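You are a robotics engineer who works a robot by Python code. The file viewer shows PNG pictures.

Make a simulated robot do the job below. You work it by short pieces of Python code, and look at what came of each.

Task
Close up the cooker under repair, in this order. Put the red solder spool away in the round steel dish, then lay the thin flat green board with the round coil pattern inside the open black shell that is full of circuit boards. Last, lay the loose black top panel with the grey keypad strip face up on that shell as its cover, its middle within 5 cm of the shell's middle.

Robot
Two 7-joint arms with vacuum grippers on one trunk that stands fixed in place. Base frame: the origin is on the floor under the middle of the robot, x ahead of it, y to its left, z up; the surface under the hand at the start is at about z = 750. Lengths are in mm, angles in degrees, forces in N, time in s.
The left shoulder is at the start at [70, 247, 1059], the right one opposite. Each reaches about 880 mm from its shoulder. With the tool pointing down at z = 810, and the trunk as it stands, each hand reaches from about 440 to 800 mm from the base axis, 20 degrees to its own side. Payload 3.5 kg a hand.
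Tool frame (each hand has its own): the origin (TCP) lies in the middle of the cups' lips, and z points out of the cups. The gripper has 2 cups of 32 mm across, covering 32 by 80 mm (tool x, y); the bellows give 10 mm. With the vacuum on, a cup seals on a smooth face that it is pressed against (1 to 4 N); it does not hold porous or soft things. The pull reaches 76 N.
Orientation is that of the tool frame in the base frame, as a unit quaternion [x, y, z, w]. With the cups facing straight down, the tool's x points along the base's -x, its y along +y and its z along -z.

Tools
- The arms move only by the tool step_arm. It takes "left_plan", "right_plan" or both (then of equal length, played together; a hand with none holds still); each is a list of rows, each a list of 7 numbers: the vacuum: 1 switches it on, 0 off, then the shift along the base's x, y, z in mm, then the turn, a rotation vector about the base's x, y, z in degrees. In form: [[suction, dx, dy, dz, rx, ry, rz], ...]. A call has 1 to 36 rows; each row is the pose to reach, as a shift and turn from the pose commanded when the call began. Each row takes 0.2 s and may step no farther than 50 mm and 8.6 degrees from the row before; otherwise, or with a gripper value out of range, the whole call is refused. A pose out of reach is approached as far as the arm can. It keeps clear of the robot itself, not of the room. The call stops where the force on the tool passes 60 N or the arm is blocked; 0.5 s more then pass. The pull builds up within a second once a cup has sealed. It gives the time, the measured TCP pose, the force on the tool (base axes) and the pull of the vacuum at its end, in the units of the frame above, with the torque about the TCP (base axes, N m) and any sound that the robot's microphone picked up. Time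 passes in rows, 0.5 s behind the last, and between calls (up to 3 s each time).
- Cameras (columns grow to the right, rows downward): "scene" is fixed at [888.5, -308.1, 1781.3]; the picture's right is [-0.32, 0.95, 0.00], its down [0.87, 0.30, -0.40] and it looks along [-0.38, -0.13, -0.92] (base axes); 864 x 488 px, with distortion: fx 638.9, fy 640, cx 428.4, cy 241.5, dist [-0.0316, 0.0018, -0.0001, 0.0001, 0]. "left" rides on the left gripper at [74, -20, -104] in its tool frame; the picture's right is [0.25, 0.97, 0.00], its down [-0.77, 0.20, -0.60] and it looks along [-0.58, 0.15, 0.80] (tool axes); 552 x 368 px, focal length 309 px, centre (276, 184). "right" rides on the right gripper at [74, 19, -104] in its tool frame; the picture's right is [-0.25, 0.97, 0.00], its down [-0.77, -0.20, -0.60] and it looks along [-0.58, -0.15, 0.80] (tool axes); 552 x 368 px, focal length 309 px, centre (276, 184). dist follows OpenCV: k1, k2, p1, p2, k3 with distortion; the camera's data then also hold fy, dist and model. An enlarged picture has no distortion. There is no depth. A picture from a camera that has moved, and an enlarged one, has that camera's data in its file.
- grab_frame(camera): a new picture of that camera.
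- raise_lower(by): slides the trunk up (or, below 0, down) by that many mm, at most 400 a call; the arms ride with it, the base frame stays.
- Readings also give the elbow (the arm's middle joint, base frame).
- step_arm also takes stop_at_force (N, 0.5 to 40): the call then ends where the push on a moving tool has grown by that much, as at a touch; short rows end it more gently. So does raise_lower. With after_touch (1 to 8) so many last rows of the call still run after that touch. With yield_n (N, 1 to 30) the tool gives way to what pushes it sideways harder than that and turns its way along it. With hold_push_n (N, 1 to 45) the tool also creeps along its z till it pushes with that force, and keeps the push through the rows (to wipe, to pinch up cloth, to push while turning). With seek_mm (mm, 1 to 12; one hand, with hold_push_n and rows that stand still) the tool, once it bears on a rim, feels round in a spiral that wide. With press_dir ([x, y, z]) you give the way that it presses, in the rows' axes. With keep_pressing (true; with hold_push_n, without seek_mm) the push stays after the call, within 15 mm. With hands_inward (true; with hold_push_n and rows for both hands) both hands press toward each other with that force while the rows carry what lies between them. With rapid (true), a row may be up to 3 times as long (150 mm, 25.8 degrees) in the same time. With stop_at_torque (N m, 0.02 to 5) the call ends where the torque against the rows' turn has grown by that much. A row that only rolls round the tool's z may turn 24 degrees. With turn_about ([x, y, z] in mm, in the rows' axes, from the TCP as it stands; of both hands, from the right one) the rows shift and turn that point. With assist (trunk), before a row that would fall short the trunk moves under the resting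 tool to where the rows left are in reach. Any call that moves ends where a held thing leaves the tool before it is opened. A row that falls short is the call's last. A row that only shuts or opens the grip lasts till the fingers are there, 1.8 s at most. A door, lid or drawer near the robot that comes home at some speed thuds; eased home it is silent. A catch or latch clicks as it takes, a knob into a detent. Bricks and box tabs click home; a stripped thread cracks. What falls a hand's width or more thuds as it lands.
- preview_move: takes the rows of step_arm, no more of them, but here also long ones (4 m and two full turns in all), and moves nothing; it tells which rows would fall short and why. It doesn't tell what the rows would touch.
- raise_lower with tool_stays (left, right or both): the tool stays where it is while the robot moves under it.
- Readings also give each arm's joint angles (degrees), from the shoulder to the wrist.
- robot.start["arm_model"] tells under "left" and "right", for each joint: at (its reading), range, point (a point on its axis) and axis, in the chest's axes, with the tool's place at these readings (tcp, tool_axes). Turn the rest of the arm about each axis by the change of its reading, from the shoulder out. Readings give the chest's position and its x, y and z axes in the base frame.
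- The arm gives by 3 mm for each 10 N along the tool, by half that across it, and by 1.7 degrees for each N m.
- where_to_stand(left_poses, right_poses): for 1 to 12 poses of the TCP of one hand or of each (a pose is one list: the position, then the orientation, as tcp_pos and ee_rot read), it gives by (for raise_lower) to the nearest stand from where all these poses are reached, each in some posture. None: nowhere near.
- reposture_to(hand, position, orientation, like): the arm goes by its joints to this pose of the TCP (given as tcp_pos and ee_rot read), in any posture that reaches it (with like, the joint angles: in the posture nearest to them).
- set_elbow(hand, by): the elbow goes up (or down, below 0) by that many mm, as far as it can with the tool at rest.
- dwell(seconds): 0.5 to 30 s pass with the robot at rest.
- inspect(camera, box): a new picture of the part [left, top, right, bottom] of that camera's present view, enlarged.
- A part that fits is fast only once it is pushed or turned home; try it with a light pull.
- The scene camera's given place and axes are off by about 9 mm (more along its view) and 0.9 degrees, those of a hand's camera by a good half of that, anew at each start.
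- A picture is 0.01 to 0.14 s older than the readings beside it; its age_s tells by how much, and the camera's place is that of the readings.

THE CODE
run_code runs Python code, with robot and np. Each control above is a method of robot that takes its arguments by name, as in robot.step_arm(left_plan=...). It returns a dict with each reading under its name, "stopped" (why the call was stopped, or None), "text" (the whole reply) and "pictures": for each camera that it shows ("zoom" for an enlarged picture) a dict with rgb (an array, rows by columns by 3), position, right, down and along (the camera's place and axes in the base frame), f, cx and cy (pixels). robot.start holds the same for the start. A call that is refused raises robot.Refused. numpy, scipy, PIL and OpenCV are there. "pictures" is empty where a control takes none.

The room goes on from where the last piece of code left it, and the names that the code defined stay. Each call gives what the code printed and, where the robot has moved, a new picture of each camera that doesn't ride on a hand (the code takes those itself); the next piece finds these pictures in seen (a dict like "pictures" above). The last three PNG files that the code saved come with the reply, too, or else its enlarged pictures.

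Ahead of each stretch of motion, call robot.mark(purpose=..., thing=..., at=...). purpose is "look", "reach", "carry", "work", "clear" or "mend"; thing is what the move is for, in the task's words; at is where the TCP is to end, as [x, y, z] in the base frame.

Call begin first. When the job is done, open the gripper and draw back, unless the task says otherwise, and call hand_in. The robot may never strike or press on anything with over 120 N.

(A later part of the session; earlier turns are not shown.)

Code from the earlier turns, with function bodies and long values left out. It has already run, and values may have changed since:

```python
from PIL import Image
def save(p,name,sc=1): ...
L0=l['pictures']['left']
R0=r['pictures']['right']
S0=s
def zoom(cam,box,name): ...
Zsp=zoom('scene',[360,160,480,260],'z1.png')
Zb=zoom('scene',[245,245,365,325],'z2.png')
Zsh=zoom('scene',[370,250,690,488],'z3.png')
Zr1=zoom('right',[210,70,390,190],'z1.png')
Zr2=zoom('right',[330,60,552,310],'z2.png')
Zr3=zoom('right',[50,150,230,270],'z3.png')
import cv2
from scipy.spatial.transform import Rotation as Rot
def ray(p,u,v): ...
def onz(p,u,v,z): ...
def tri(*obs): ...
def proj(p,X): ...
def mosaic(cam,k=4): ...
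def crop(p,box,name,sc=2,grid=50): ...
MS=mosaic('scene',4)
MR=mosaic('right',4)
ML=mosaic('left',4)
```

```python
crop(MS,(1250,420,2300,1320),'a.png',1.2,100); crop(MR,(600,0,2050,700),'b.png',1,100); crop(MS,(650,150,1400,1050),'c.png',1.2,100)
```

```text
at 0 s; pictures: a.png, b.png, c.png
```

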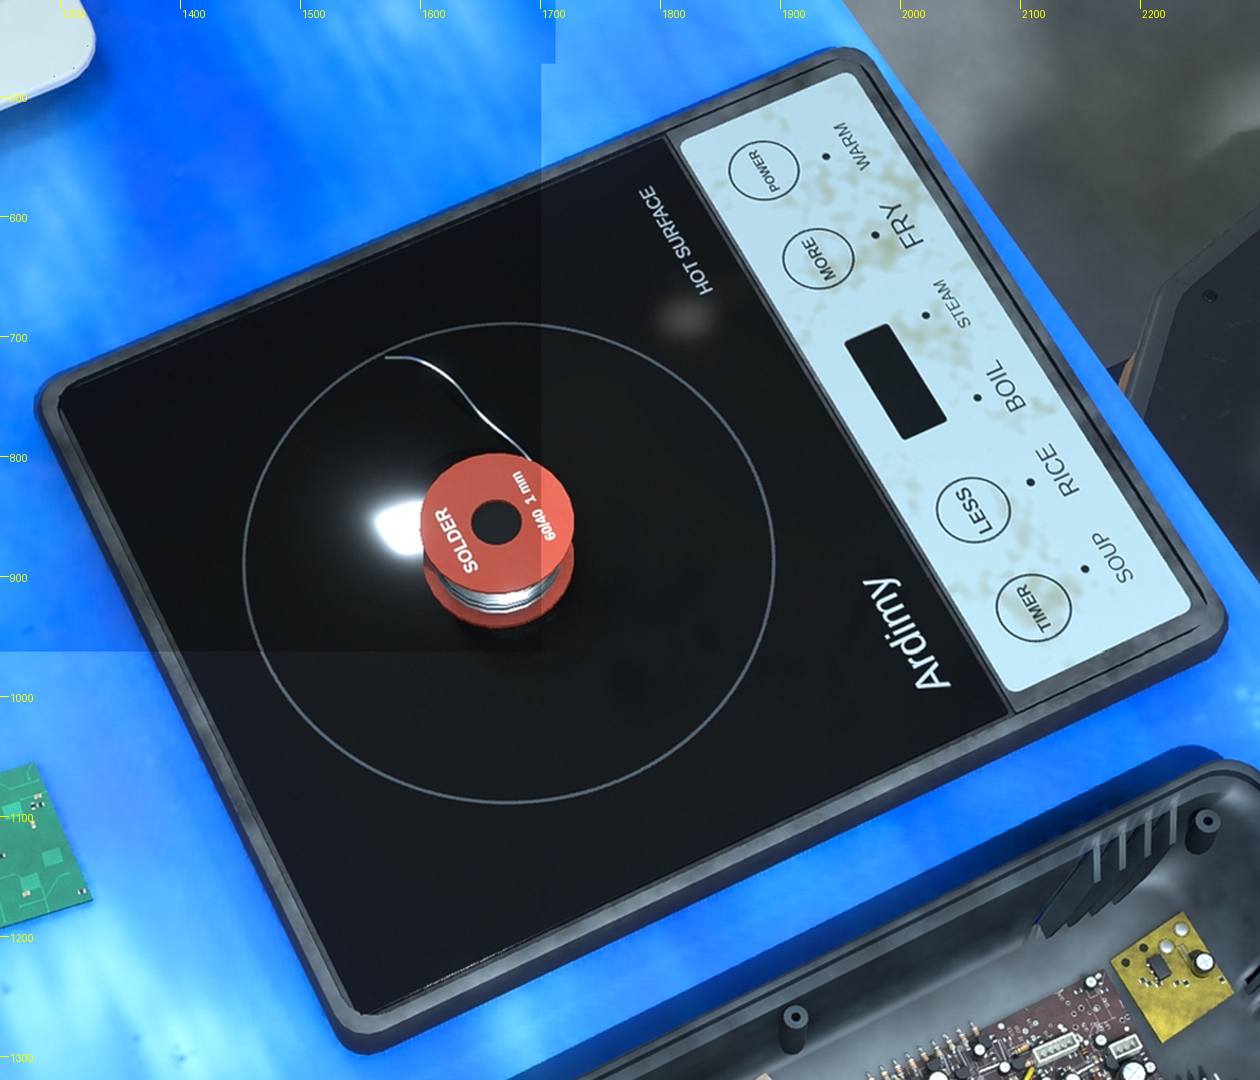

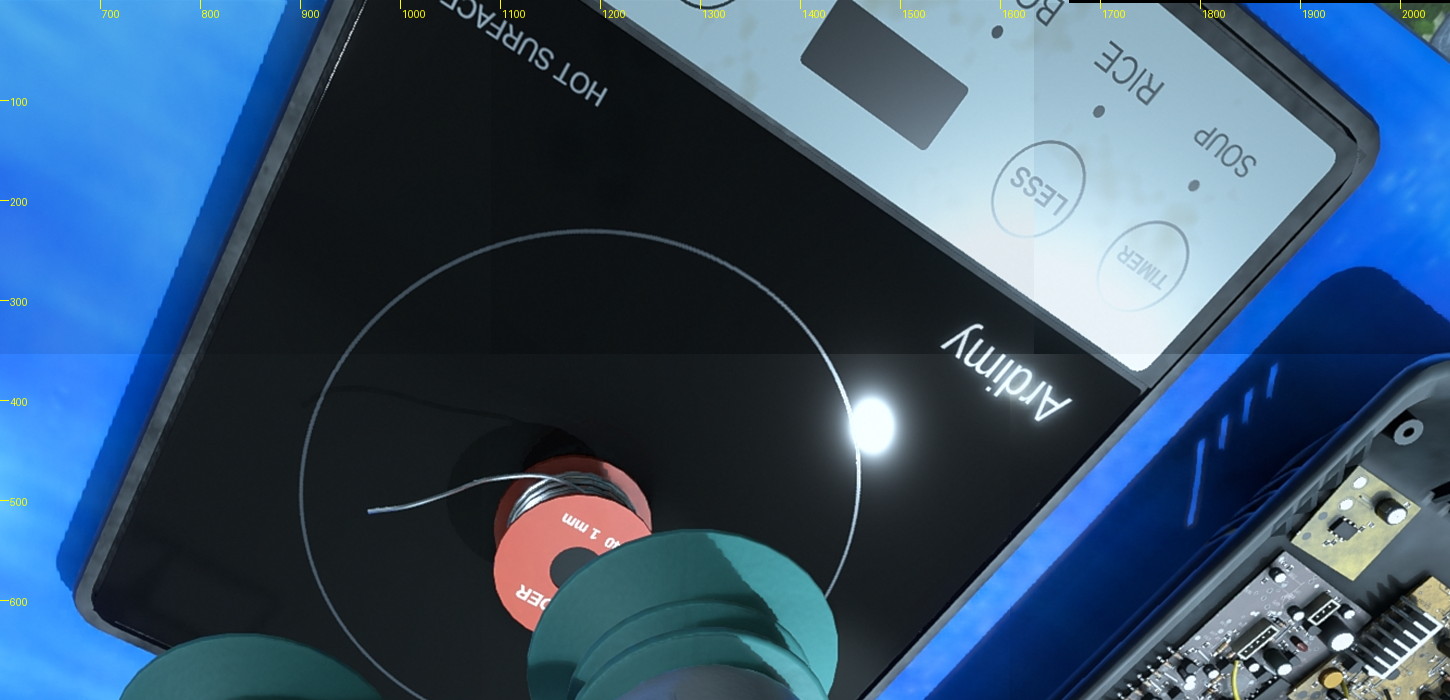

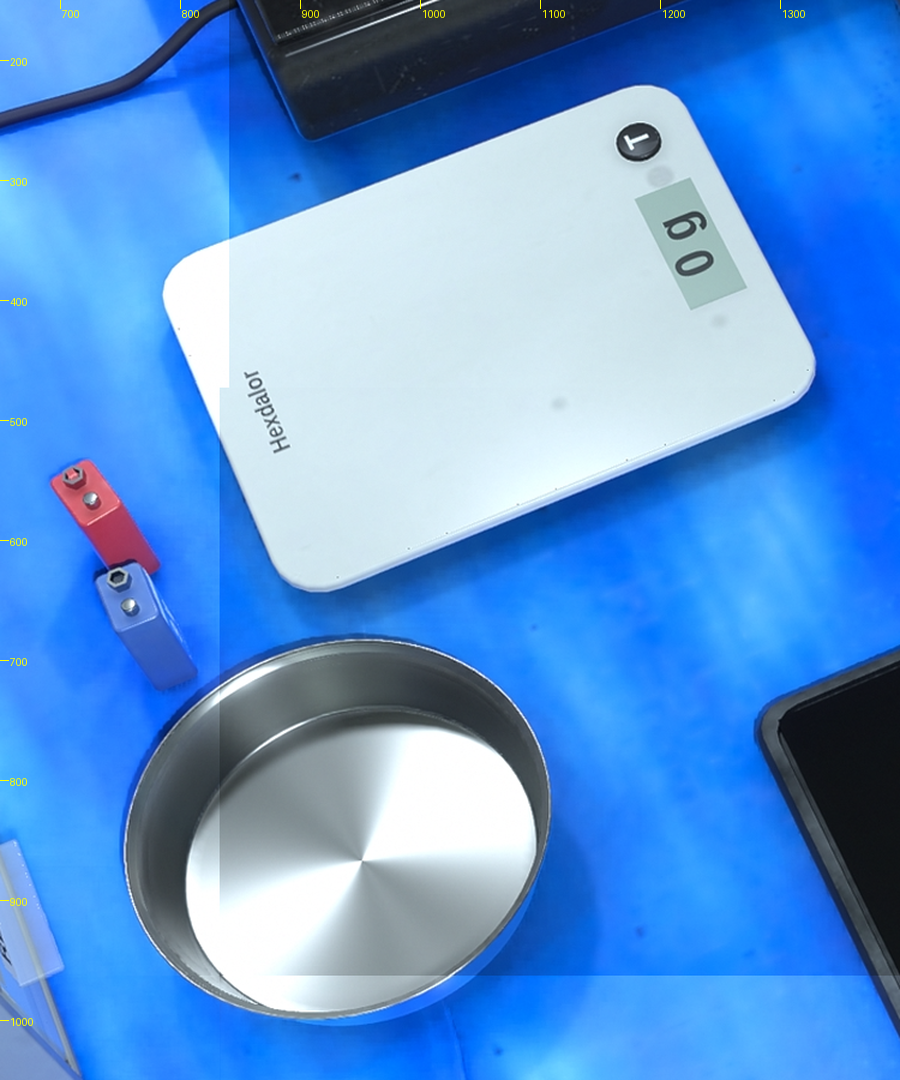

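```python
crop(MR,(0,0,800,1200),'a.png',1,100)
```

```text
at 0 s; pictures: a.png
```

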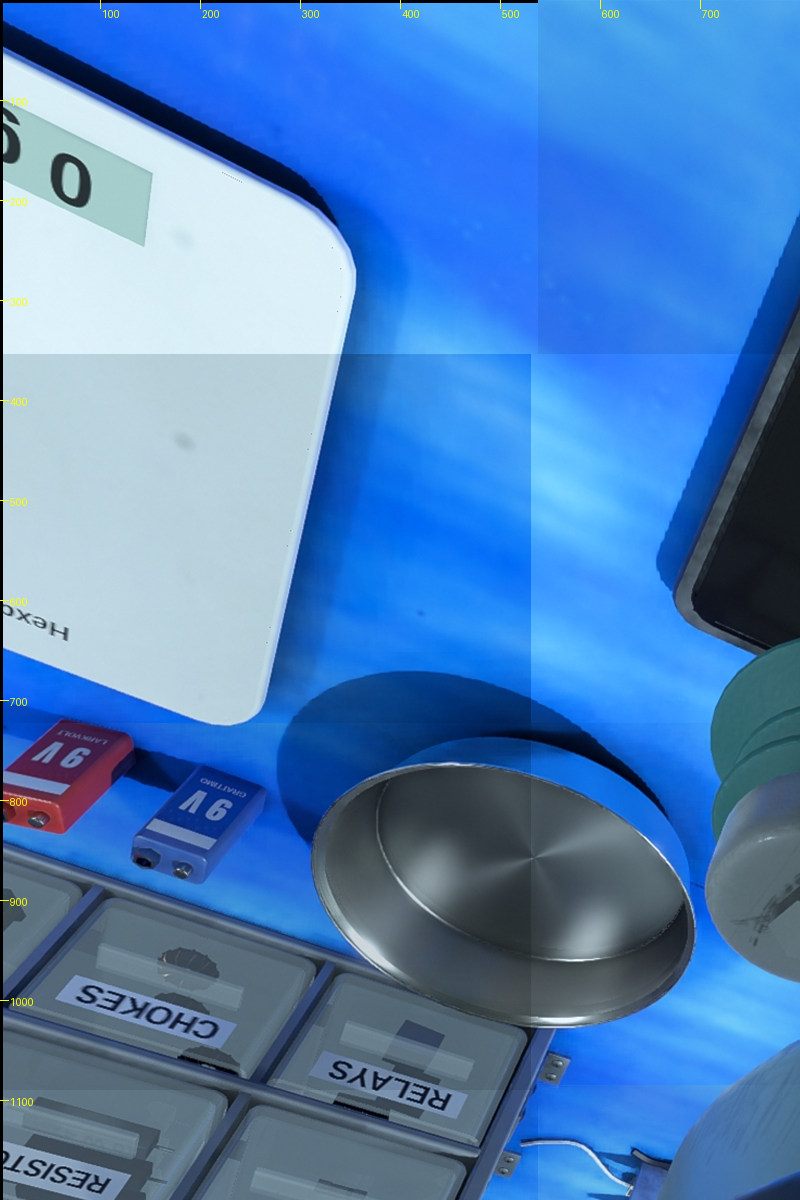

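```python
from scipy.optimize import least_squares
def C(o,sc): return lambda q: None if q is None else (o[0]+q[0]/sc,o[1]+q[1]/sc)
s1,r1,l1=C((1500,1000),1.2),C((1350,330),1.2),C((0,0),1)
s2,r2=C((1250,420),1.2),C((600,0),1); s3=C((650,150),1.2)
P={}
for n,a,b,c in [('post1',(907,125),(790,122),(476,131)),('post2',(495,320),(347,525),(28,476)),('post3',(121,528),(83,791),None),('post4',None,(547,985),(440,1161)),('post5',(820,1101),(785,840),(658,1076)),
 ('fan',(489,688),(436,741),(247,825)),('f1',(382,595),(317,722),(97,753)),('f2',(579,584),(492,647),(296,731)),('f3',(599,786),(549,747),(397,887)),('f4',(396,798),(382,817),(215,905)),
 ('y1',(864,347),(724,301),(554,408)),('y2',(934,295),(804,214),(630,334)),('y3',(884,215),(731,163),(531,218)),('g1',(308,723),(301,830),(81,881)),('g2',(327,837),(346,874),(156,956)),
 ('b1',(817,811),(731,648),(631,848)),('b2',(833,1044),(762,755),(686,988)),('cap1',(872,980),(806,737),(699,975)),('cap2',(926,612),(843,520),(677,727)),('cap3',(834,378),(710,373),(511,480)),('cap4',(913,842),(836,654),(714,891))]:
    P[n]=(s1(a),r1(b),l1(c))
for n,a,b in [('boil',(977,397),(997,32)),('rice',(1030,482),(1099,111)),('soup',(1085,569),(1194,185)),('wire',(386,357),(368,511)),('spool',(496,522),(578,571))]:
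    P[n]=(s2(a),r2(b),None)
for n,a,b in [('d1',(747,288),(153,173)),('d2',(691,310),(144,246)),('sp',(559,404),(184,442)),('dish',(362,860),(535,857)),('bat',(130,606),(183,872)),('tab',(533,627),(421,613))]:
    P[n]=(s3(a),l1(b),None)
P['tab2']=(s1((1098,270)),None,(859,251)); P['tab3']=(s1((1125,183)),None,(886,108))
TR=np.array(robot.start['right_tcp_pos']); TL=np.array(robot.start['left_tcp_pos'])
rc=C((600,400),1.3); sa=C((1500,0),2); sb=C((2550,750),2)
cups=[(1,TR+[0,24,0],[rc(q) for q in [(686,340),(700,285),(740,232),(800,190),(900,168),(1000,190),(1060,240),(1089,315)]]),
 (1,TR+[0,-24,0],[rc(q) for q in [(145,440),(160,382),(215,328),(310,304),(400,320),(470,362)]]),
 (0,TR+[0,24,0],[sa(q) for q in [(577,524),(765,524),(672,600),(605,578),(738,578)]]),
 (0,TR+[0,-24,0],[sa(q) for q in [(316,458),(405,528),(345,510),(470,507)]]),
 (0,TL+[0,-24,0],[sb(q) for q in [(208,465),(325,567),(245,533),(385,542),(240,402)]]),
 (2,TL+[0,-24,0],[(771,665),(800,595),(860,553),(925,541),(1000,557),(1060,603),(1091,680)])]
def adj(p,x):
    q=dict(p); Rm=Rot.from_rotvec(np.radians(x[3:6])).as_matrix()
    q['position']=p['position']+x[:3]
    for k in('right','down','along'): q[k]=Rm@p[k]
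    return q
def projN(p,X):
    q=np.atleast_2d(X)-p['position']; z=q@p['along']
    return np.c_[p['cx']+p['f']*(q@p['right'])/z,p['cy']+p['f']*(q@p['down'])/z]
names=list(P); cams0=[MS,MR,ML]
X0=np.array([tri(*[(cams0[i],*P[n][i]) for i in range(3) if P[n][i] is not None])[0] for n in names])
def res(x):
    cs=[adj(cams0[i],x[6*i:6*i+6]) for i in range(3)]; X=x[18:].reshape(-1,3); o=[]
    for j,n in enumerate(names):
        for i in range(3):
            if P[n][i] is not None: o+=list((projN(cs[i],X[j])[0]-P[n][i])/1.2)
    for i,c,pts in cups:
        for q in pts:
            Y=onz(cs[i],*q,c[2]+0.5); o.append((np.linalg.norm(Y[:2]-c[:2])-16)/(0.7 if i==0 else 0.5))
    o+=list(x[:3]/7)+list(x[3:6]/0.6)+list(x[6:9]/3)+list(x[9:12]/0.35)+list(x[12:15]/3)+list(x[15:18]/0.35)
    return np.array(o)
sol=least_squares(res,np.r_[np.zeros(18),X0.ravel()],loss='soft_l1')
print(sol.x[:18].reshape(3,6), np.sqrt(np.mean(res(sol.x)**2)))
CS,CR,CL=[adj(cams0[i],sol.x[6*i:6*i+6]) for i in range(3)]
XX=dict(zip(names,sol.x[18:].reshape(-1,3)))
for n in names: print(n,XX[n])
print(res(sol.x)[-55:])
```

```text
[[-11.64   4.22 -27.08  -0.33   0.01  -0.13]
 [ -0.94   5.97   5.45   0.25  -0.07   0.14]
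 [ -0.73  -5.03   1.04  -0.24   0.23  -0.38]] 0.5190783103700771
post1 [ 463.44 -218.29  787.91]
post2 [ 572.7  -329.73  788.17]
post3 [ 676.6  -422.6   788.56]
post4 [ 845.18 -248.73  789.35]
post5 [ 771.56 -169.29  789.15]
fan [ 686.26 -297.25  784.61]
f1 [ 668.97 -337.62  782.17]
f2 [ 645.71 -279.38  782.29]
f3 [ 703.97 -256.04  782.28]
f4 [ 727.49 -314.31  782.46]
y1 [ 534.58 -211.57  763.73]
y2 [ 509.86 -193.17  763.36]
y3 [ 487.3  -216.39  763.58]
g1 [ 716.04 -346.7   791.18]
g2 [ 746.58 -330.54  791.35]
b1 [ 686.25 -188.22  764.86]
b2 [ 751.9  -166.85  764.16]
cap1 [ 731.37 -160.89  774.62]
cap2 [ 618.47 -172.27  779.88]
cap3 [ 551.88 -218.84  774.81]
cap4 [ 688.01 -158.7   775.13]
boil [ 322.17 -335.78  770.54]
rice [ 349.37 -308.34  770.36]
soup [ 376.6  -280.9   770.27]
wire [ 396.16 -535.29  812.19]
spool [ 439.3  -479.28  800.24]
d1 [ 254.9  -737.92  770.25]
d2 [ 271.45 -754.52  770.36]
sp [ 327.41 -785.58  770.07]
dish [ 526.02 -775.16  764.49]
bat [ 472.61 -882.2   799.41]
tab [ 412.47 -762.24  752.12]
tab2 [ 478.97 -141.33  752.97]
tab3 [ 445.21 -139.42  753.22]
[ 0.19  0.12  0.63  0.52  0.17  0.24  0.02  0.07  0.27  1.09  0.3  -0.18
 -0.25 -0.16 -0.07  0.06  0.22  0.57  0.26  0.29  0.37  0.07 -0.    0.37
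 -0.32  0.26  0.58 -0.61  0.59  0.46  1.02 -0.23 -0.29  0.06  0.3   0.04
  0.08 -1.66  0.6  -3.87 -0.54  0.02 -0.21 -0.31  1.99  1.82  0.73 -0.21
  0.41 -0.24 -1.68  0.35 -0.69  0.65 -1.08]
at 0 s; pictures: none, as the robot has not moved
```

```python
def fitcircle(obs,x0):
    def f(x):
        o=[]
        for c,pts in obs:
            for q in pts:
                Y=onz(c,*q,x[2]); o.append(np.linalg.norm(Y[:2]-x[:2])-x[3])
        return o
    s=least_squares(f,x0); return s.x,np.abs(s.fun).max()
print('rim',fitcircle([(CS,[s3(q) for q in [(125,860),(550,805),(360,638),(310,1018),(200,702),(500,692),(470,962),(170,965)]]),(CR,[(312,862),(696,925),(450,762),(565,1027),(350,790),(620,815),(400,980),(670,992)])],[526,-775,790,75]))
print('floor',fitcircle([(CS,[s3(q) for q in [(186,880),(375,706),(250,750),(480,738)]]),(CR,[(377,820),(580,960),(420,900),(490,945),(660,937)])],[526,-775,760,70]))
print('spool top',fitcircle([(CS,[s2(q) for q in [(421,522),(574,522),(497,453),(497,592)]]),(CR,[rc(q) for q in [(642,220),(755,124),(690,297),(670,155),(830,155)]])],[439,-479,800,27]))
print('spool bot',fitcircle([(CS,[s2(q) for q in [(424,565),(574,560),(497,626)]]),(CR,[rc(q) for q in [(642,170),(745,72),(847,160),(680,95),(815,100)]])],[439,-479,770,27]))
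print('ring',fitcircle([(CS,[s2(q) for q in [(244,565),(774,560),(510,323),(510,802)]]),(CR,[r2(q) for q in [(301,495),(590,231),(859,470),(400,290),(780,300)]])],[439,-479,770,90]))
from PIL import ImageDraw
def rect(p,ctr,ang,w,h,z,name,sc=3,grid=20):
    e1=np.array([np.cos(np.radians(ang)),np.sin(np.radians(ang)),0]); e2=np.array([-e1[1],e1[0],0])
    u,v=np.meshgrid((np.arange(int(w*sc))/sc-w/2),-(np.arange(int(h*sc))/sc-h/2))
    X=np.array([ctr[0],ctr[1],z])+u.reshape(-1,1)*e1+v.reshape(-1,1)*e2
    q=projN(p,X).reshape(*u.shape,2).astype(np.float32)
    a=cv2.remap(np.asarray(p['rgb']).astype(np.uint8),q[...,0],q[...,1],cv2.INTER_LINEAR)
    a=(255*(a/255.)**0.7).astype(np.uint8)
    im=Image.fromarray(a); d=ImageDraw.Draw(im)
    for x in range(-int(w/2//grid)*grid,int(w/2),grid):
        px=(x+w/2)*sc; d.line([(px,0),(px,8)],fill=(255,255,0)); d.text((px+2,8),str(x),fill=(255,255,0))
        for y in range(-int(h/2//grid)*grid,int(h/2),grid):
            py=(h/2-y)*sc; d.ellipse([px-1,py-1,px+1,py+1],fill=(255,0,255))
    for y in range(-int(h/2//grid)*grid,int(h/2),grid):
        py=(h/2-y)*sc; d.line([(0,py),(8,py)],fill=(255,255,0)); d.text((10,py-4),str(y),fill=(255,255,0))
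    if name: im.save(name)
    return im
p6=onz(CS,*s1((1336,793)),788.5); print(p6)
shc=(XX['post1']+XX['post3']+XX['post4']+p6)/4; print(shc)
for a,b in[(XX['post3'],XX['post1']),(XX['post4'],p6),(p6,XX['post1']),(XX['post4'],XX['post3']),(XX['soup'],XX['boil'])]:
    d=a-b; print(np.degrees(np.arctan2(d[1],d[0])),np.linalg.norm(d))
rect(CS,shc,-44,400,340,795,'a.png'); rect(CR,shc,-44,400,340,795,'b.png'); rect(CL,shc,-44,400,340,795,'c.png')
```

```text
rim (array([ 526.22, -775.26,  793.52,   74.3 ]), np.float64(0.8822824785996062))
floor (array([ 526.54, -775.02,  764.49,   63.38]), np.float64(1.6597582324368858))
spool top (array([ 438.94, -479.56,  799.92,   26.66]), np.float64(0.5420286832623518))
spool bot (array([ 439.02, -479.54,  771.77,   26.79]), np.float64(0.7350086001895342))
ring (array([ 435.92, -476.74,  769.84,   94.4 ]), np.float64(1.0065853727748504))
[634.73 -41.64 788.5 ]
[ 654.99 -232.82  788.58]
-43.78664004165897 295.2681597183369
-44.53797349808677 295.2602999501726
45.88151050928024 246.0582807128721
45.88419301707598 242.18705175702573
45.24069509489126 77.29855006174952
at 0 s; pictures: a.png, b.png, c.png
```

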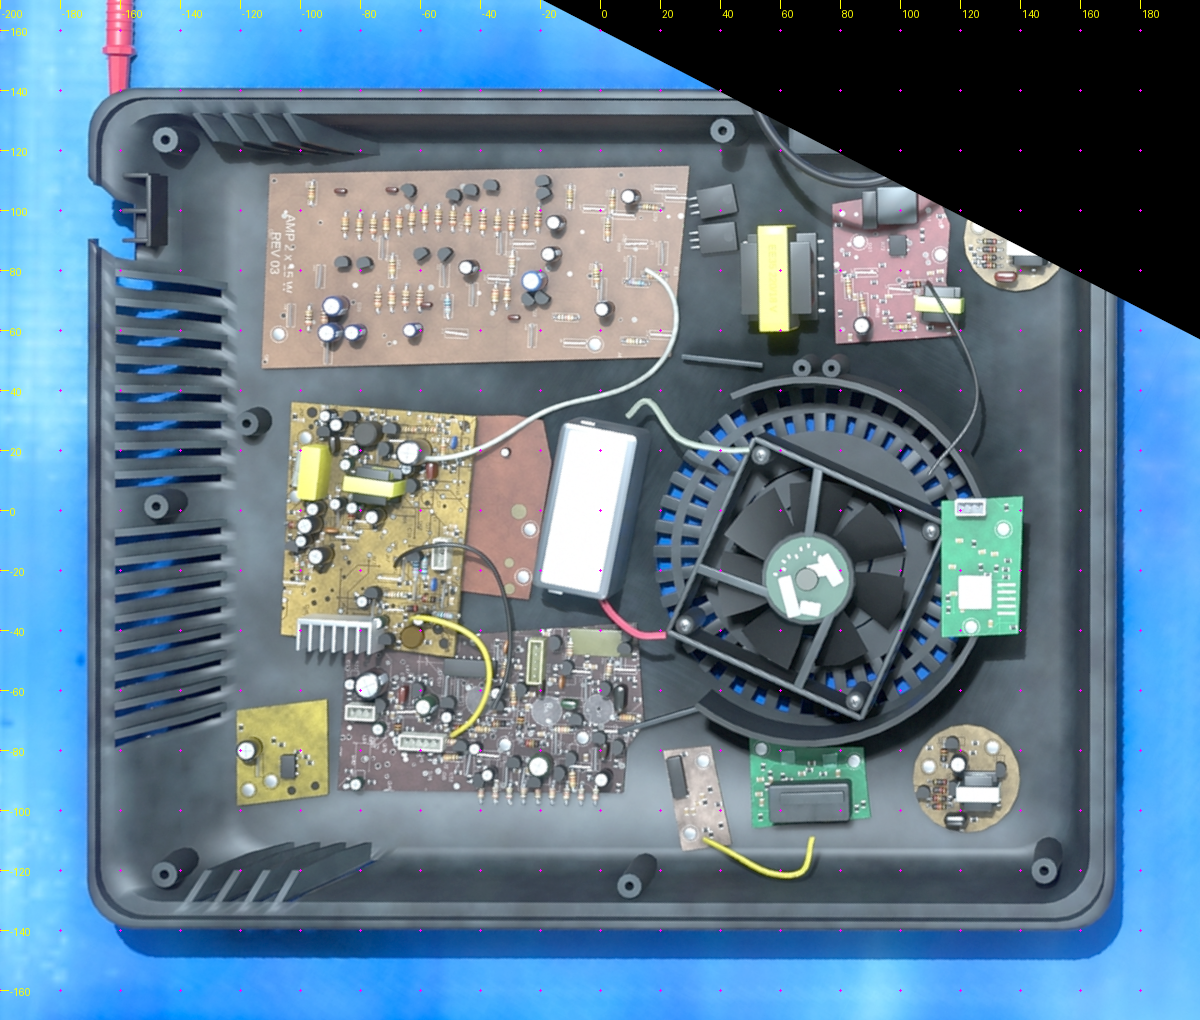

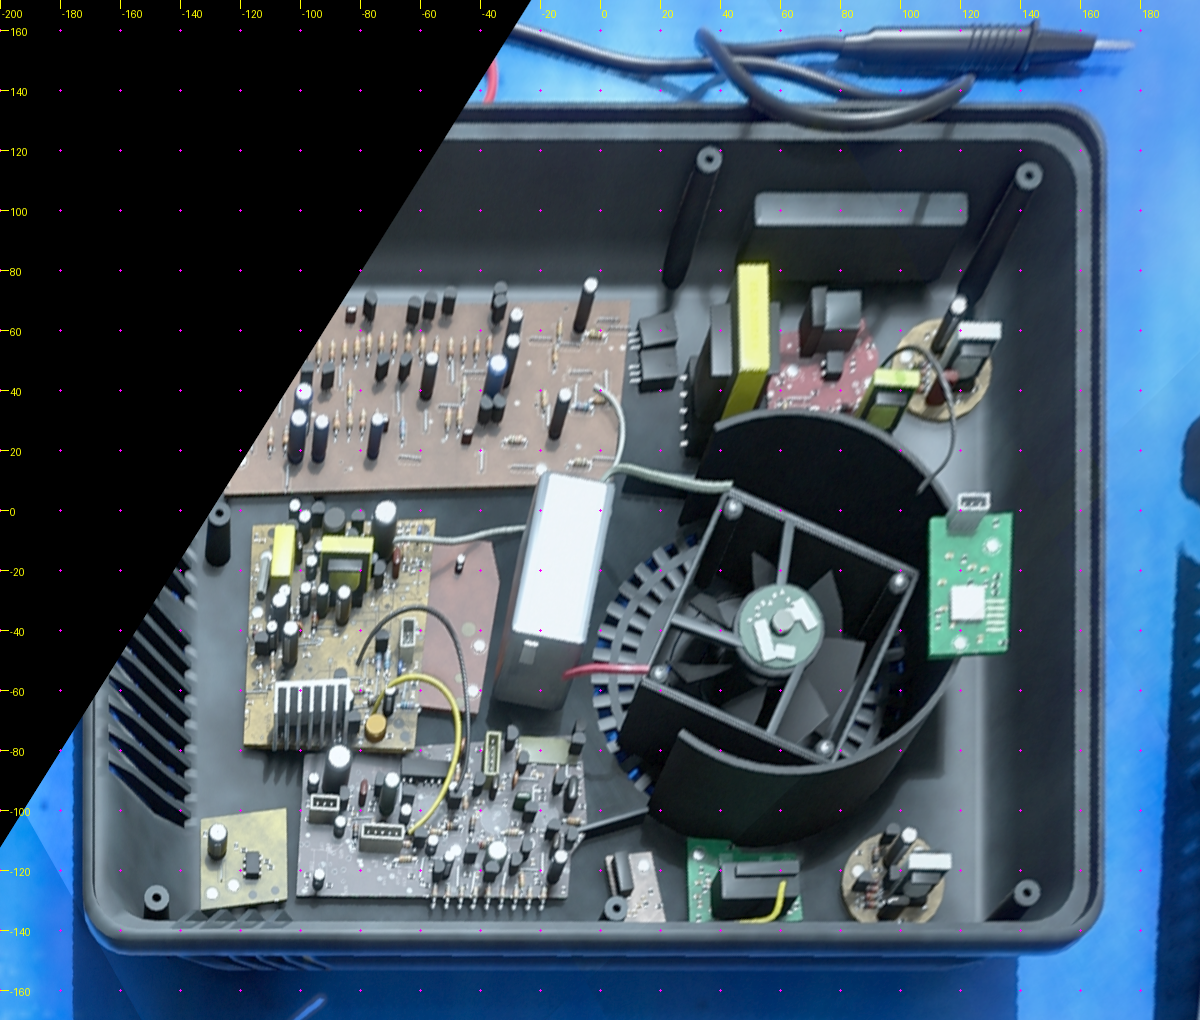

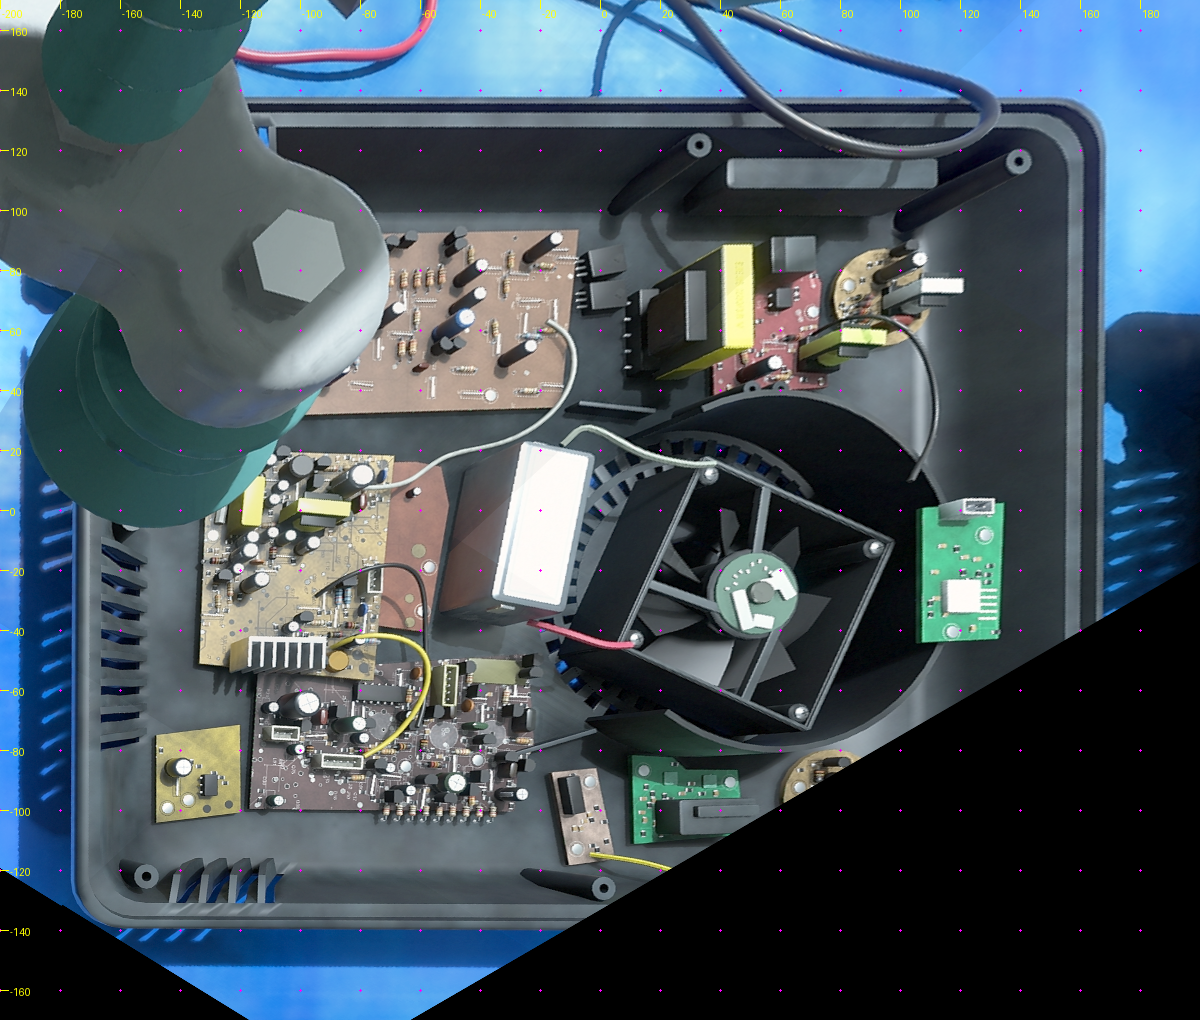

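```python
rect(CS,(410,-451),-44.8,400,340,770,'a.png'); rect(CR,(410,-451),-44.8,400,340,770,'b.png')
Zb2=adj(Zb,sol.x[:6])
bc=[onz(Zb2,*q,753) for q in [(256,196),(523,114),(597,287),(326,369),(402,262)]]
print(bc, np.mean(bc[:4],0))
for i in range(4):
    d=bc[(i+1)%4]-bc[i]; print(np.degrees(np.arctan2(d[1],d[0])),np.linalg.norm(d))
rect(CS,(560,-720),0,500,500,752,'c.png',2)
# cabinet
print('cab bottom corner',onz(adj(S0,sol.x[:6]),181,266,751))
for z in (950,1000,1050,1100): print('cab top corner',onz(adj(S0,sol.x[:6]),98,179,z),onz(adj(S0,sol.x[:6]),48,0,z))
```

```text
[array([ 604.23, -671.68,  753.  ]), array([ 558.23, -611.24,  753.  ]), array([ 598.78, -572.48,  753.  ]), array([ 643.91, -633.14,  753.  ]), array([ 609.12, -625.82,  753.  ])] [ 601.29 -622.13  753.  ]
127.27339356826953 75.95737159455327
43.70237242089187 56.09179538006824
-53.35030482606921 75.60262358104394
-135.83243220100272 55.31605417845602
cab bottom corner [ 636.94 -834.7   751.  ]
cab top corner [ 601.91 -909.28  950.  ] [  326.01 -1173.33   950.  ]
cab top corner [ 619.   -871.64 1000.  ] [  360.26 -1119.27  1000.  ]
cab top corner [ 636.1 -834.  1050. ] [  394.51 -1065.22  1050.  ]
cab top corner [ 653.19 -796.36 1100.  ] [  428.75 -1011.16  1100.  ]
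at 0 s; pictures: a.png, b.png, c.png
```

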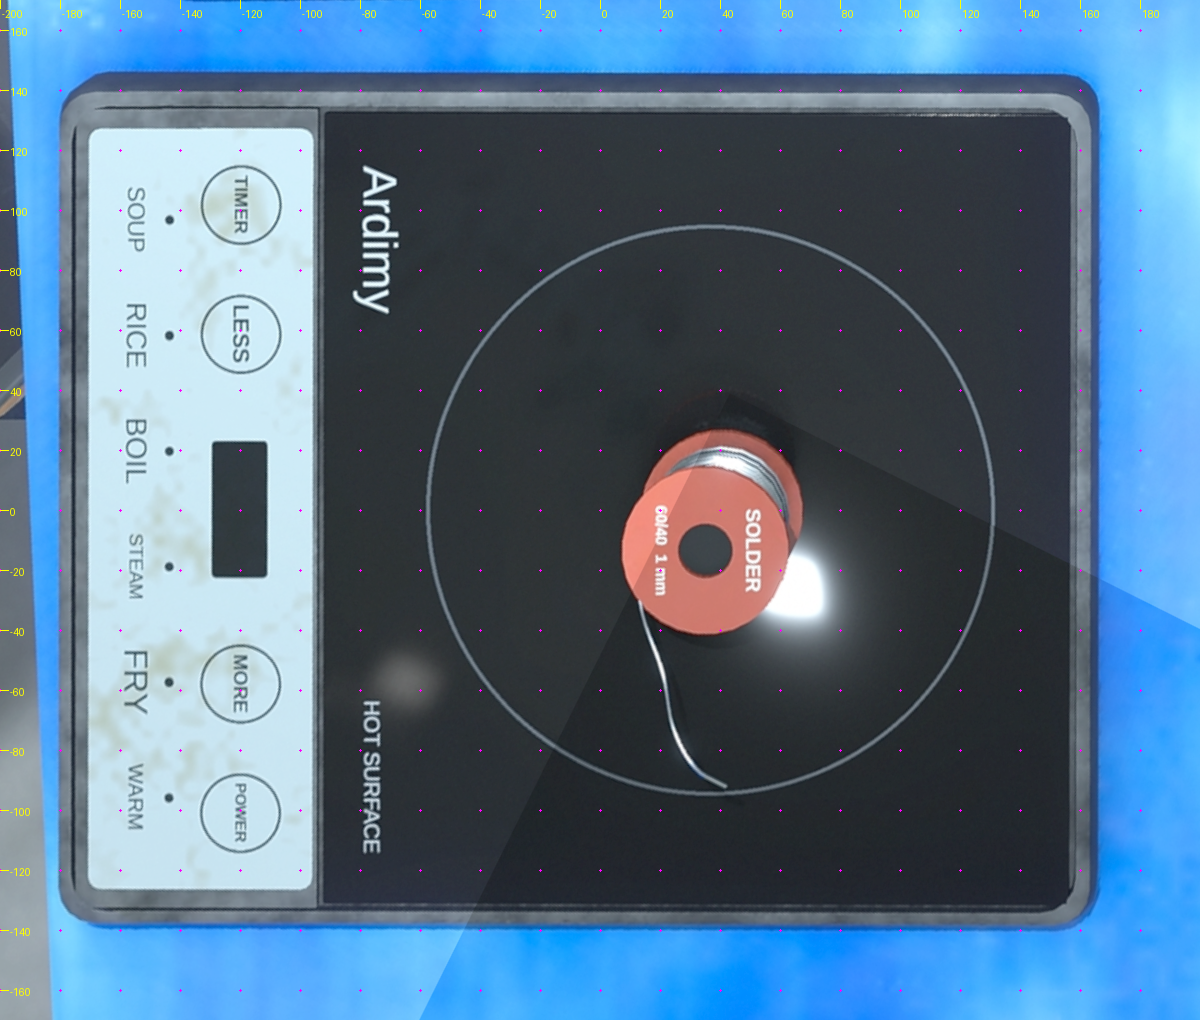

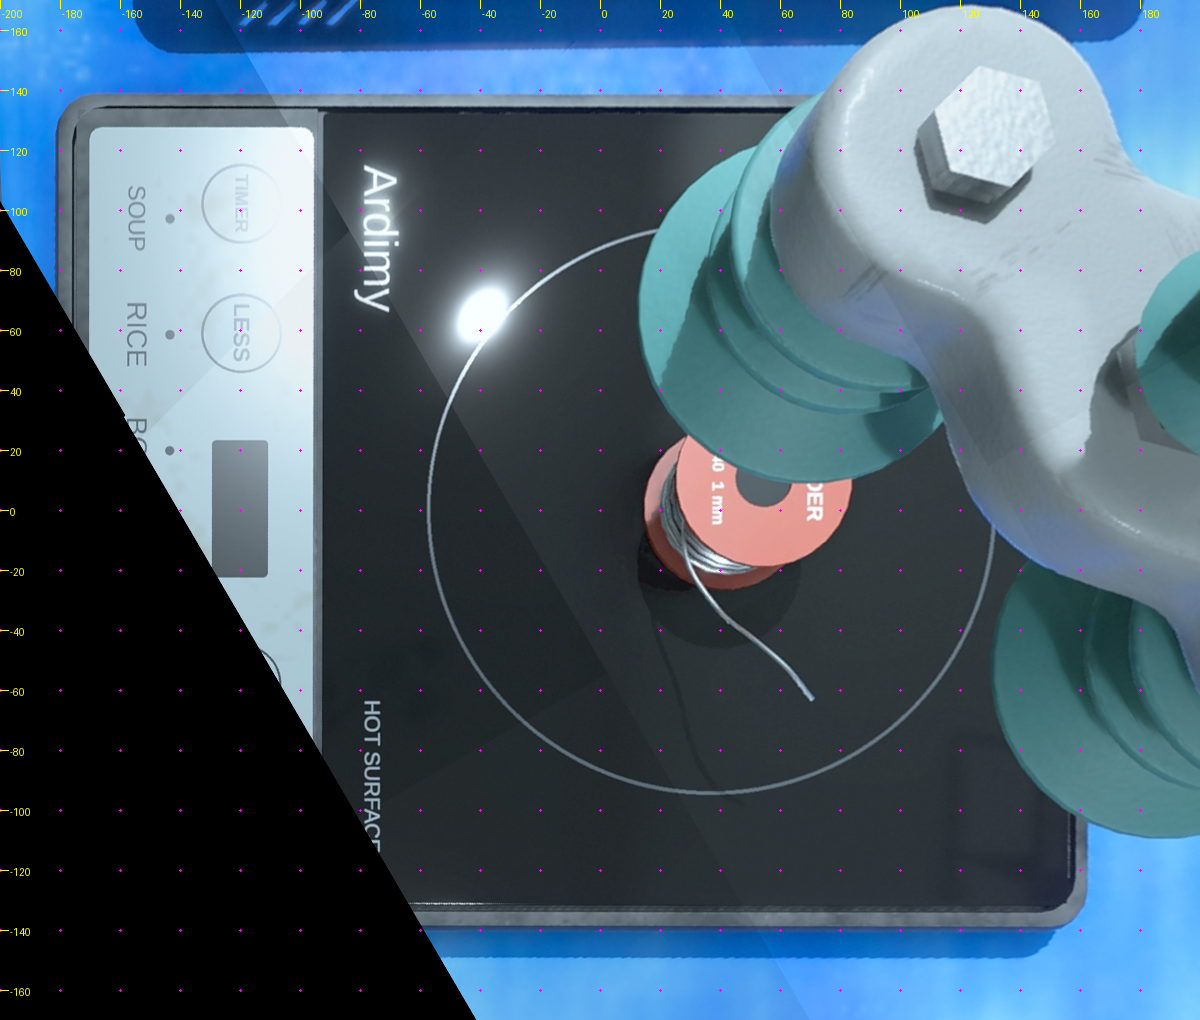

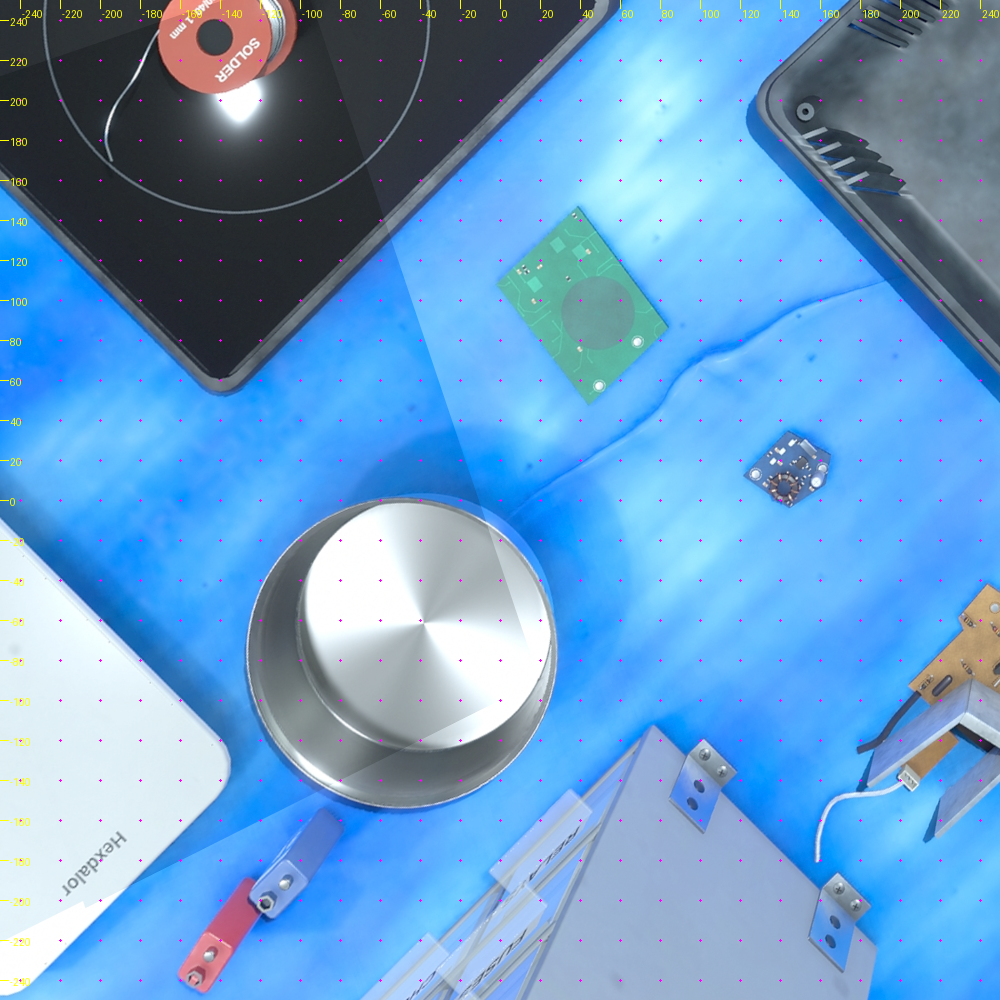

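```python
def Rdown(yaw): return Rot.from_euler('z',yaw,degrees=True)*Rot.from_quat([0,1,0,0])
def ydir(yaw): return np.array([-np.sin(np.radians(yaw)),np.cos(np.radians(yaw)),0])
sp=np.array([439.0,-479.5,800]); dish=np.array([526.3,-775.2,764])
eu=np.array([np.cos(np.radians(-44.1)),np.sin(np.radians(-44.1)),0]); ev=np.array([-eu[1],eu[0],0])
way=[(sp+24*ydir(37)+[0,0,40],37),(sp+24*ydir(37),37),(sp+24*ydir(37)+[0,0,70],37),(dish+24*ydir(37)+[0,0,100],37),(dish+24*ydir(37)+[0,0,18],37),(dish+24*ydir(37)+[0,0,80],37),
 (bc[4]+24*ydir(37)+[0,0,60],37),(bc[4]+24*ydir(37)+[0,0,-3],37),(bc[4]+24*ydir(37)+[0,0,90],37),(np.array([668,-131,845.]),46),(np.array([668,-131,765.]),46),(np.array([668,-131,845.]),46),
 (np.array([404,-445,830.]),46),(np.array([404,-445,765.]),46),(np.array([404,-445,860.]),46),(np.array([655,-232,860.]),46),(np.array([655,-232,805.]),46),(np.array([600,-300,960.]),46)]
rows=[[0,*(p-TR),0,0,y] for p,y in way]
print(robot.preview_move(right_plan=rows)['text'])
```

```text
every row is in reach
at 0 s; pictures: scene
```

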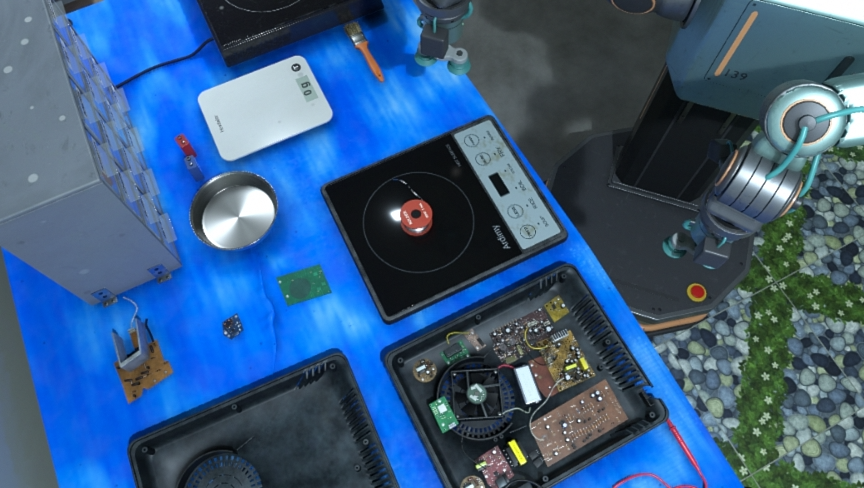

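```python
from math import comb
state={'pos':TR.copy(),'yaw':0.0}
def show(r):
    print('t',r['clock'],'stopped',r['stopped'],'pos',r['right_tcp_pos'],'rot',r['right_ee_rot'],'F',r['right_force'],'M',r['right_moment'],'pull',r['right_pull'],'J',r['right_joint angles'],'elb',r['right_elbow'])
    for k in r:
        if 'sound' in k or 'hear' in k: print(k,r[k])
def plan(ctrl,yaw,suc,vmax=40,yawspan=(0,1)):
    pts=np.array([state['pos']]+[np.array(c,float) for c in ctrl]); n=len(pts)-1
    t=np.linspace(0,1,400)[:,None]
    B=sum(comb(n,i)*t**i*(1-t)**(n-i)*pts[i] for i in range(n+1))
    s=np.r_[0,np.cumsum(np.linalg.norm(np.diff(B,axis=0),axis=1))]
    dy=yaw-state['yaw']
    N=int(max(3,np.ceil(s[-1]*1.5/vmax),np.ceil(abs(dy)*1.5/8/(yawspan[1]-yawspan[0]))))
    rows=[]
    for k in range(1,N+1):
        a=k/N; a=3*a*a-2*a**3
        p=np.array([np.interp(a*s[-1],s,B[:,j]) for j in range(3)])
        b=np.clip((a-yawspan[0])/(yawspan[1]-yawspan[0]),0,1)
        rows.append([suc,*map(float,p-state['pos']),0,0,float(dy*b)])
    return rows
def go(ctrl,yaw,suc,vmax=40,yawspan=(0,1),**kw):
    r=robot.step_arm(right_plan=plan(ctrl,yaw,suc,vmax,yawspan),**kw); show(r)
    if r['stopped'] is None: state['pos']=np.array(ctrl[-1],float); state['yaw']=yaw
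    else: state['pos']=np.array(r['right_tcp_pos']); print(r['text'])
    return r
# hand camera correction in tool frame
R0m=Rot.from_quat(robot.start['right_ee_rot'])
dpt=R0m.inv().apply(sol.x[6:9]); drt=R0m.inv().apply(sol.x[9:12])
def fixR(p,r):
    Rm=Rot.from_quat(r['right_ee_rot']); return adj(p,np.r_[Rm.apply(dpt),Rm.apply(drt)])
tg=sp+24*ydir(37)
robot.mark(purpose='reach',thing='red solder spool',at=[float(v) for v in tg])
r=go([tg+[0,0,130],tg+[0,0,35]],37,0)
print(r['text'])
M1=mosaic('right',3); r_1=r; C1=fixR(M1,r)
crop(M1,(0,0,1656,1104),'a.png',0.8,100)
rect(C1,sp[:2],0,160,160,800,'b.png',5,10)
```

```text
t 2.4 stopped None pos [422.8, -463.5, 835.6] rot [-0.316, 0.949, 0.002, 0.0] F [0.2, 0.1, 0.4] M [-0.03, 0.0, 0.0] pull 0.1 J [133.2, 2.6, -44.7, 115.9, -32.2, -22.5, -58.9] elb [345.0, -285.7, 1286.6]
clock: 2.4
left_tcp_pos: [452.2, -78.8, 966.1]
left_ee_rot: [0.0, 1.0, 0.0, 0.0]
left_force: [-0.7, 0.4, -0.3]
left_moment: [0.04, 0.0, 0.02]
left_pull: 0.0
left_joint angles: [135.2, -8.5, 64.1, 91.0, 54.9, -44.0, 13.1]
left_elbow: [326.3, 166.7, 1295.3]
right_tcp_pos: [422.8, -463.5, 835.6]
right_ee_rot: [-0.316, 0.949, 0.002, 0.0]
right_force: [0.2, 0.1, 0.4]
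right_moment: [-0.03, 0.0, 0.0]
right_pull: 0.1
right_joint angles: [133.2, 2.6, -44.7, 115.9, -32.2, -22.5, -58.9]
right_elbow: [345.0, -285.7, 1286.6]
right joints allow a turn about the tool's z of: [240.0, -120.0]
trunk travel left (down, up): [-555.0, 285.0]
chest position: [-0.3, 0.6, 1059.1]
chest axes: [[1.0, 0.0, -0.0004], [0.0, 1.0, 0.0001], [0.0004, -0.0001, 1.0]]
at 2 s; pictures: scene, a.png, b.png
```

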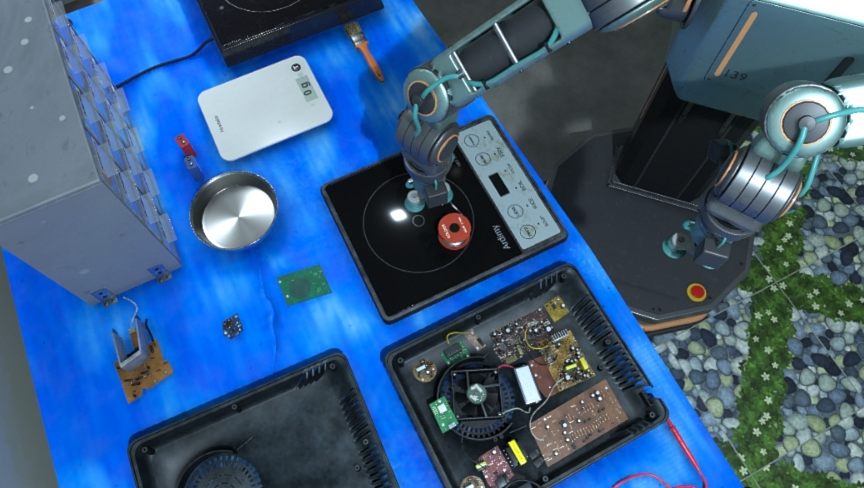

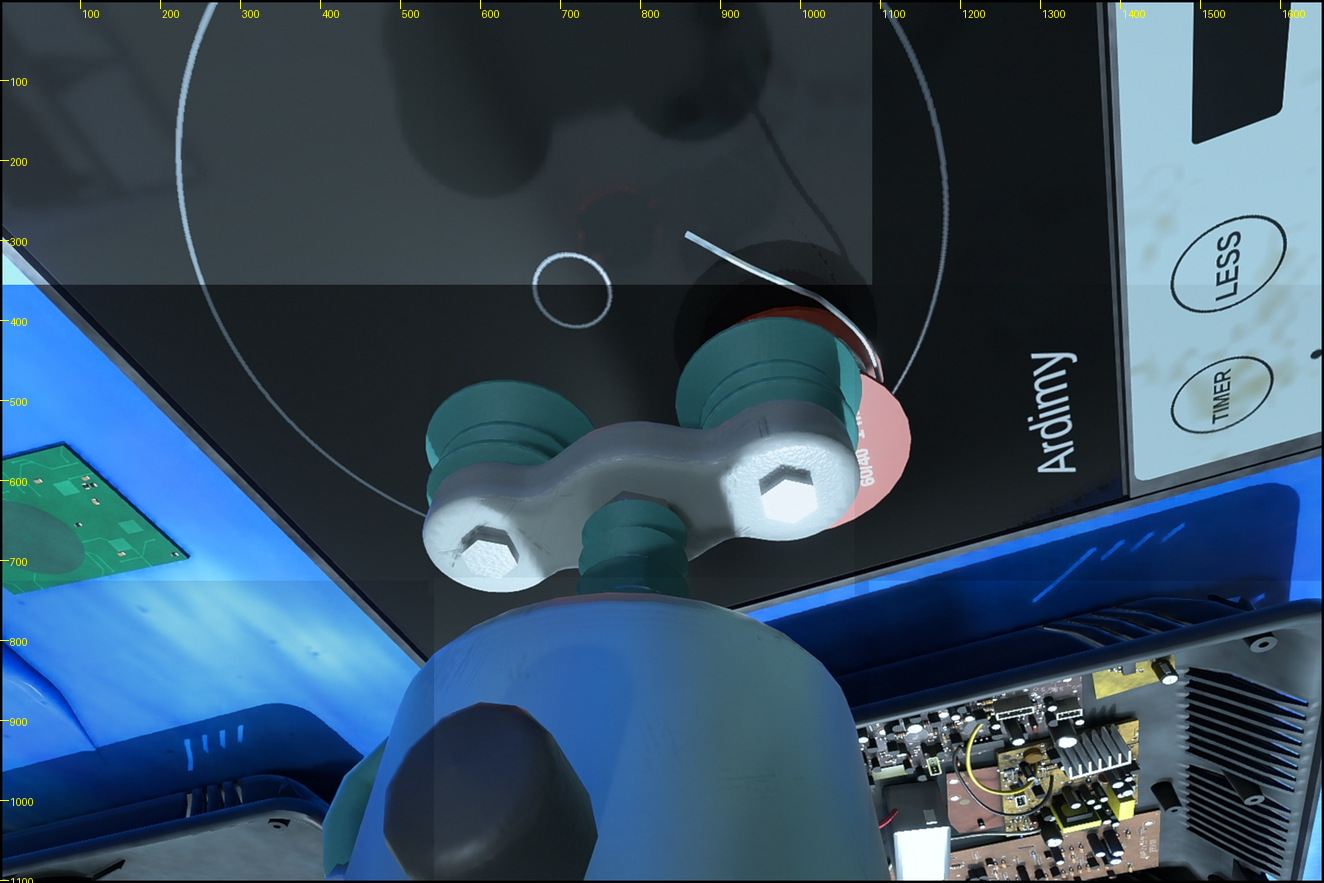

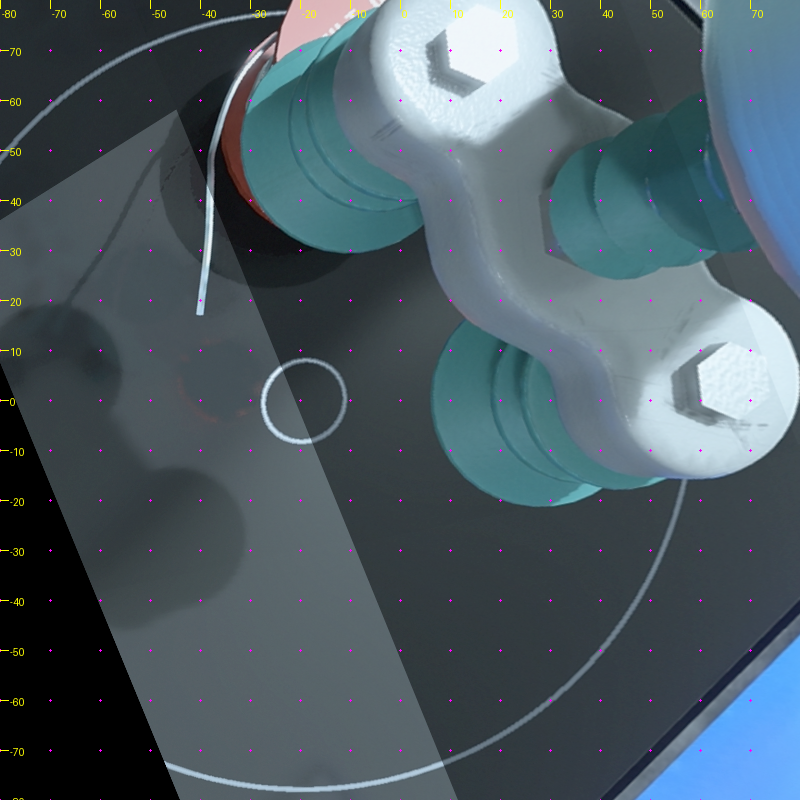

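```python
MS1=mosaic('scene',4); CS1=adj(MS1,sol.x[:6])
rect(CS1,(440,-420),0,160,160,800,'a.png',5,10)
rect(C1,(440,-420),0,160,160,800,'b.png',5,10)
d=np.abs(np.asarray(seen['scene']['rgb']).astype(int)-np.asarray(S0['rgb']).astype(int)).max(2)
Image.fromarray(np.clip(d*3,0,255).astype(np.uint8)).save('c.png')
q=C((0,0),0.8)
print('small ring',onz(C1,*q((572,290)),770), 'post1',onz(C1,*q((1263,643)),788),'board corner',onz(C1,*q((189,556)),753),onz(C1,*q((66,443)),753))
```

```text
small ring [ 434.12 -477.73  770.  ] post1 [ 460.74 -221.97  788.  ] board corner [ 595.6  -572.78  753.  ] [ 555.02 -610.68  753.  ]
at 2 s; pictures: a.png, b.png, c.png
```

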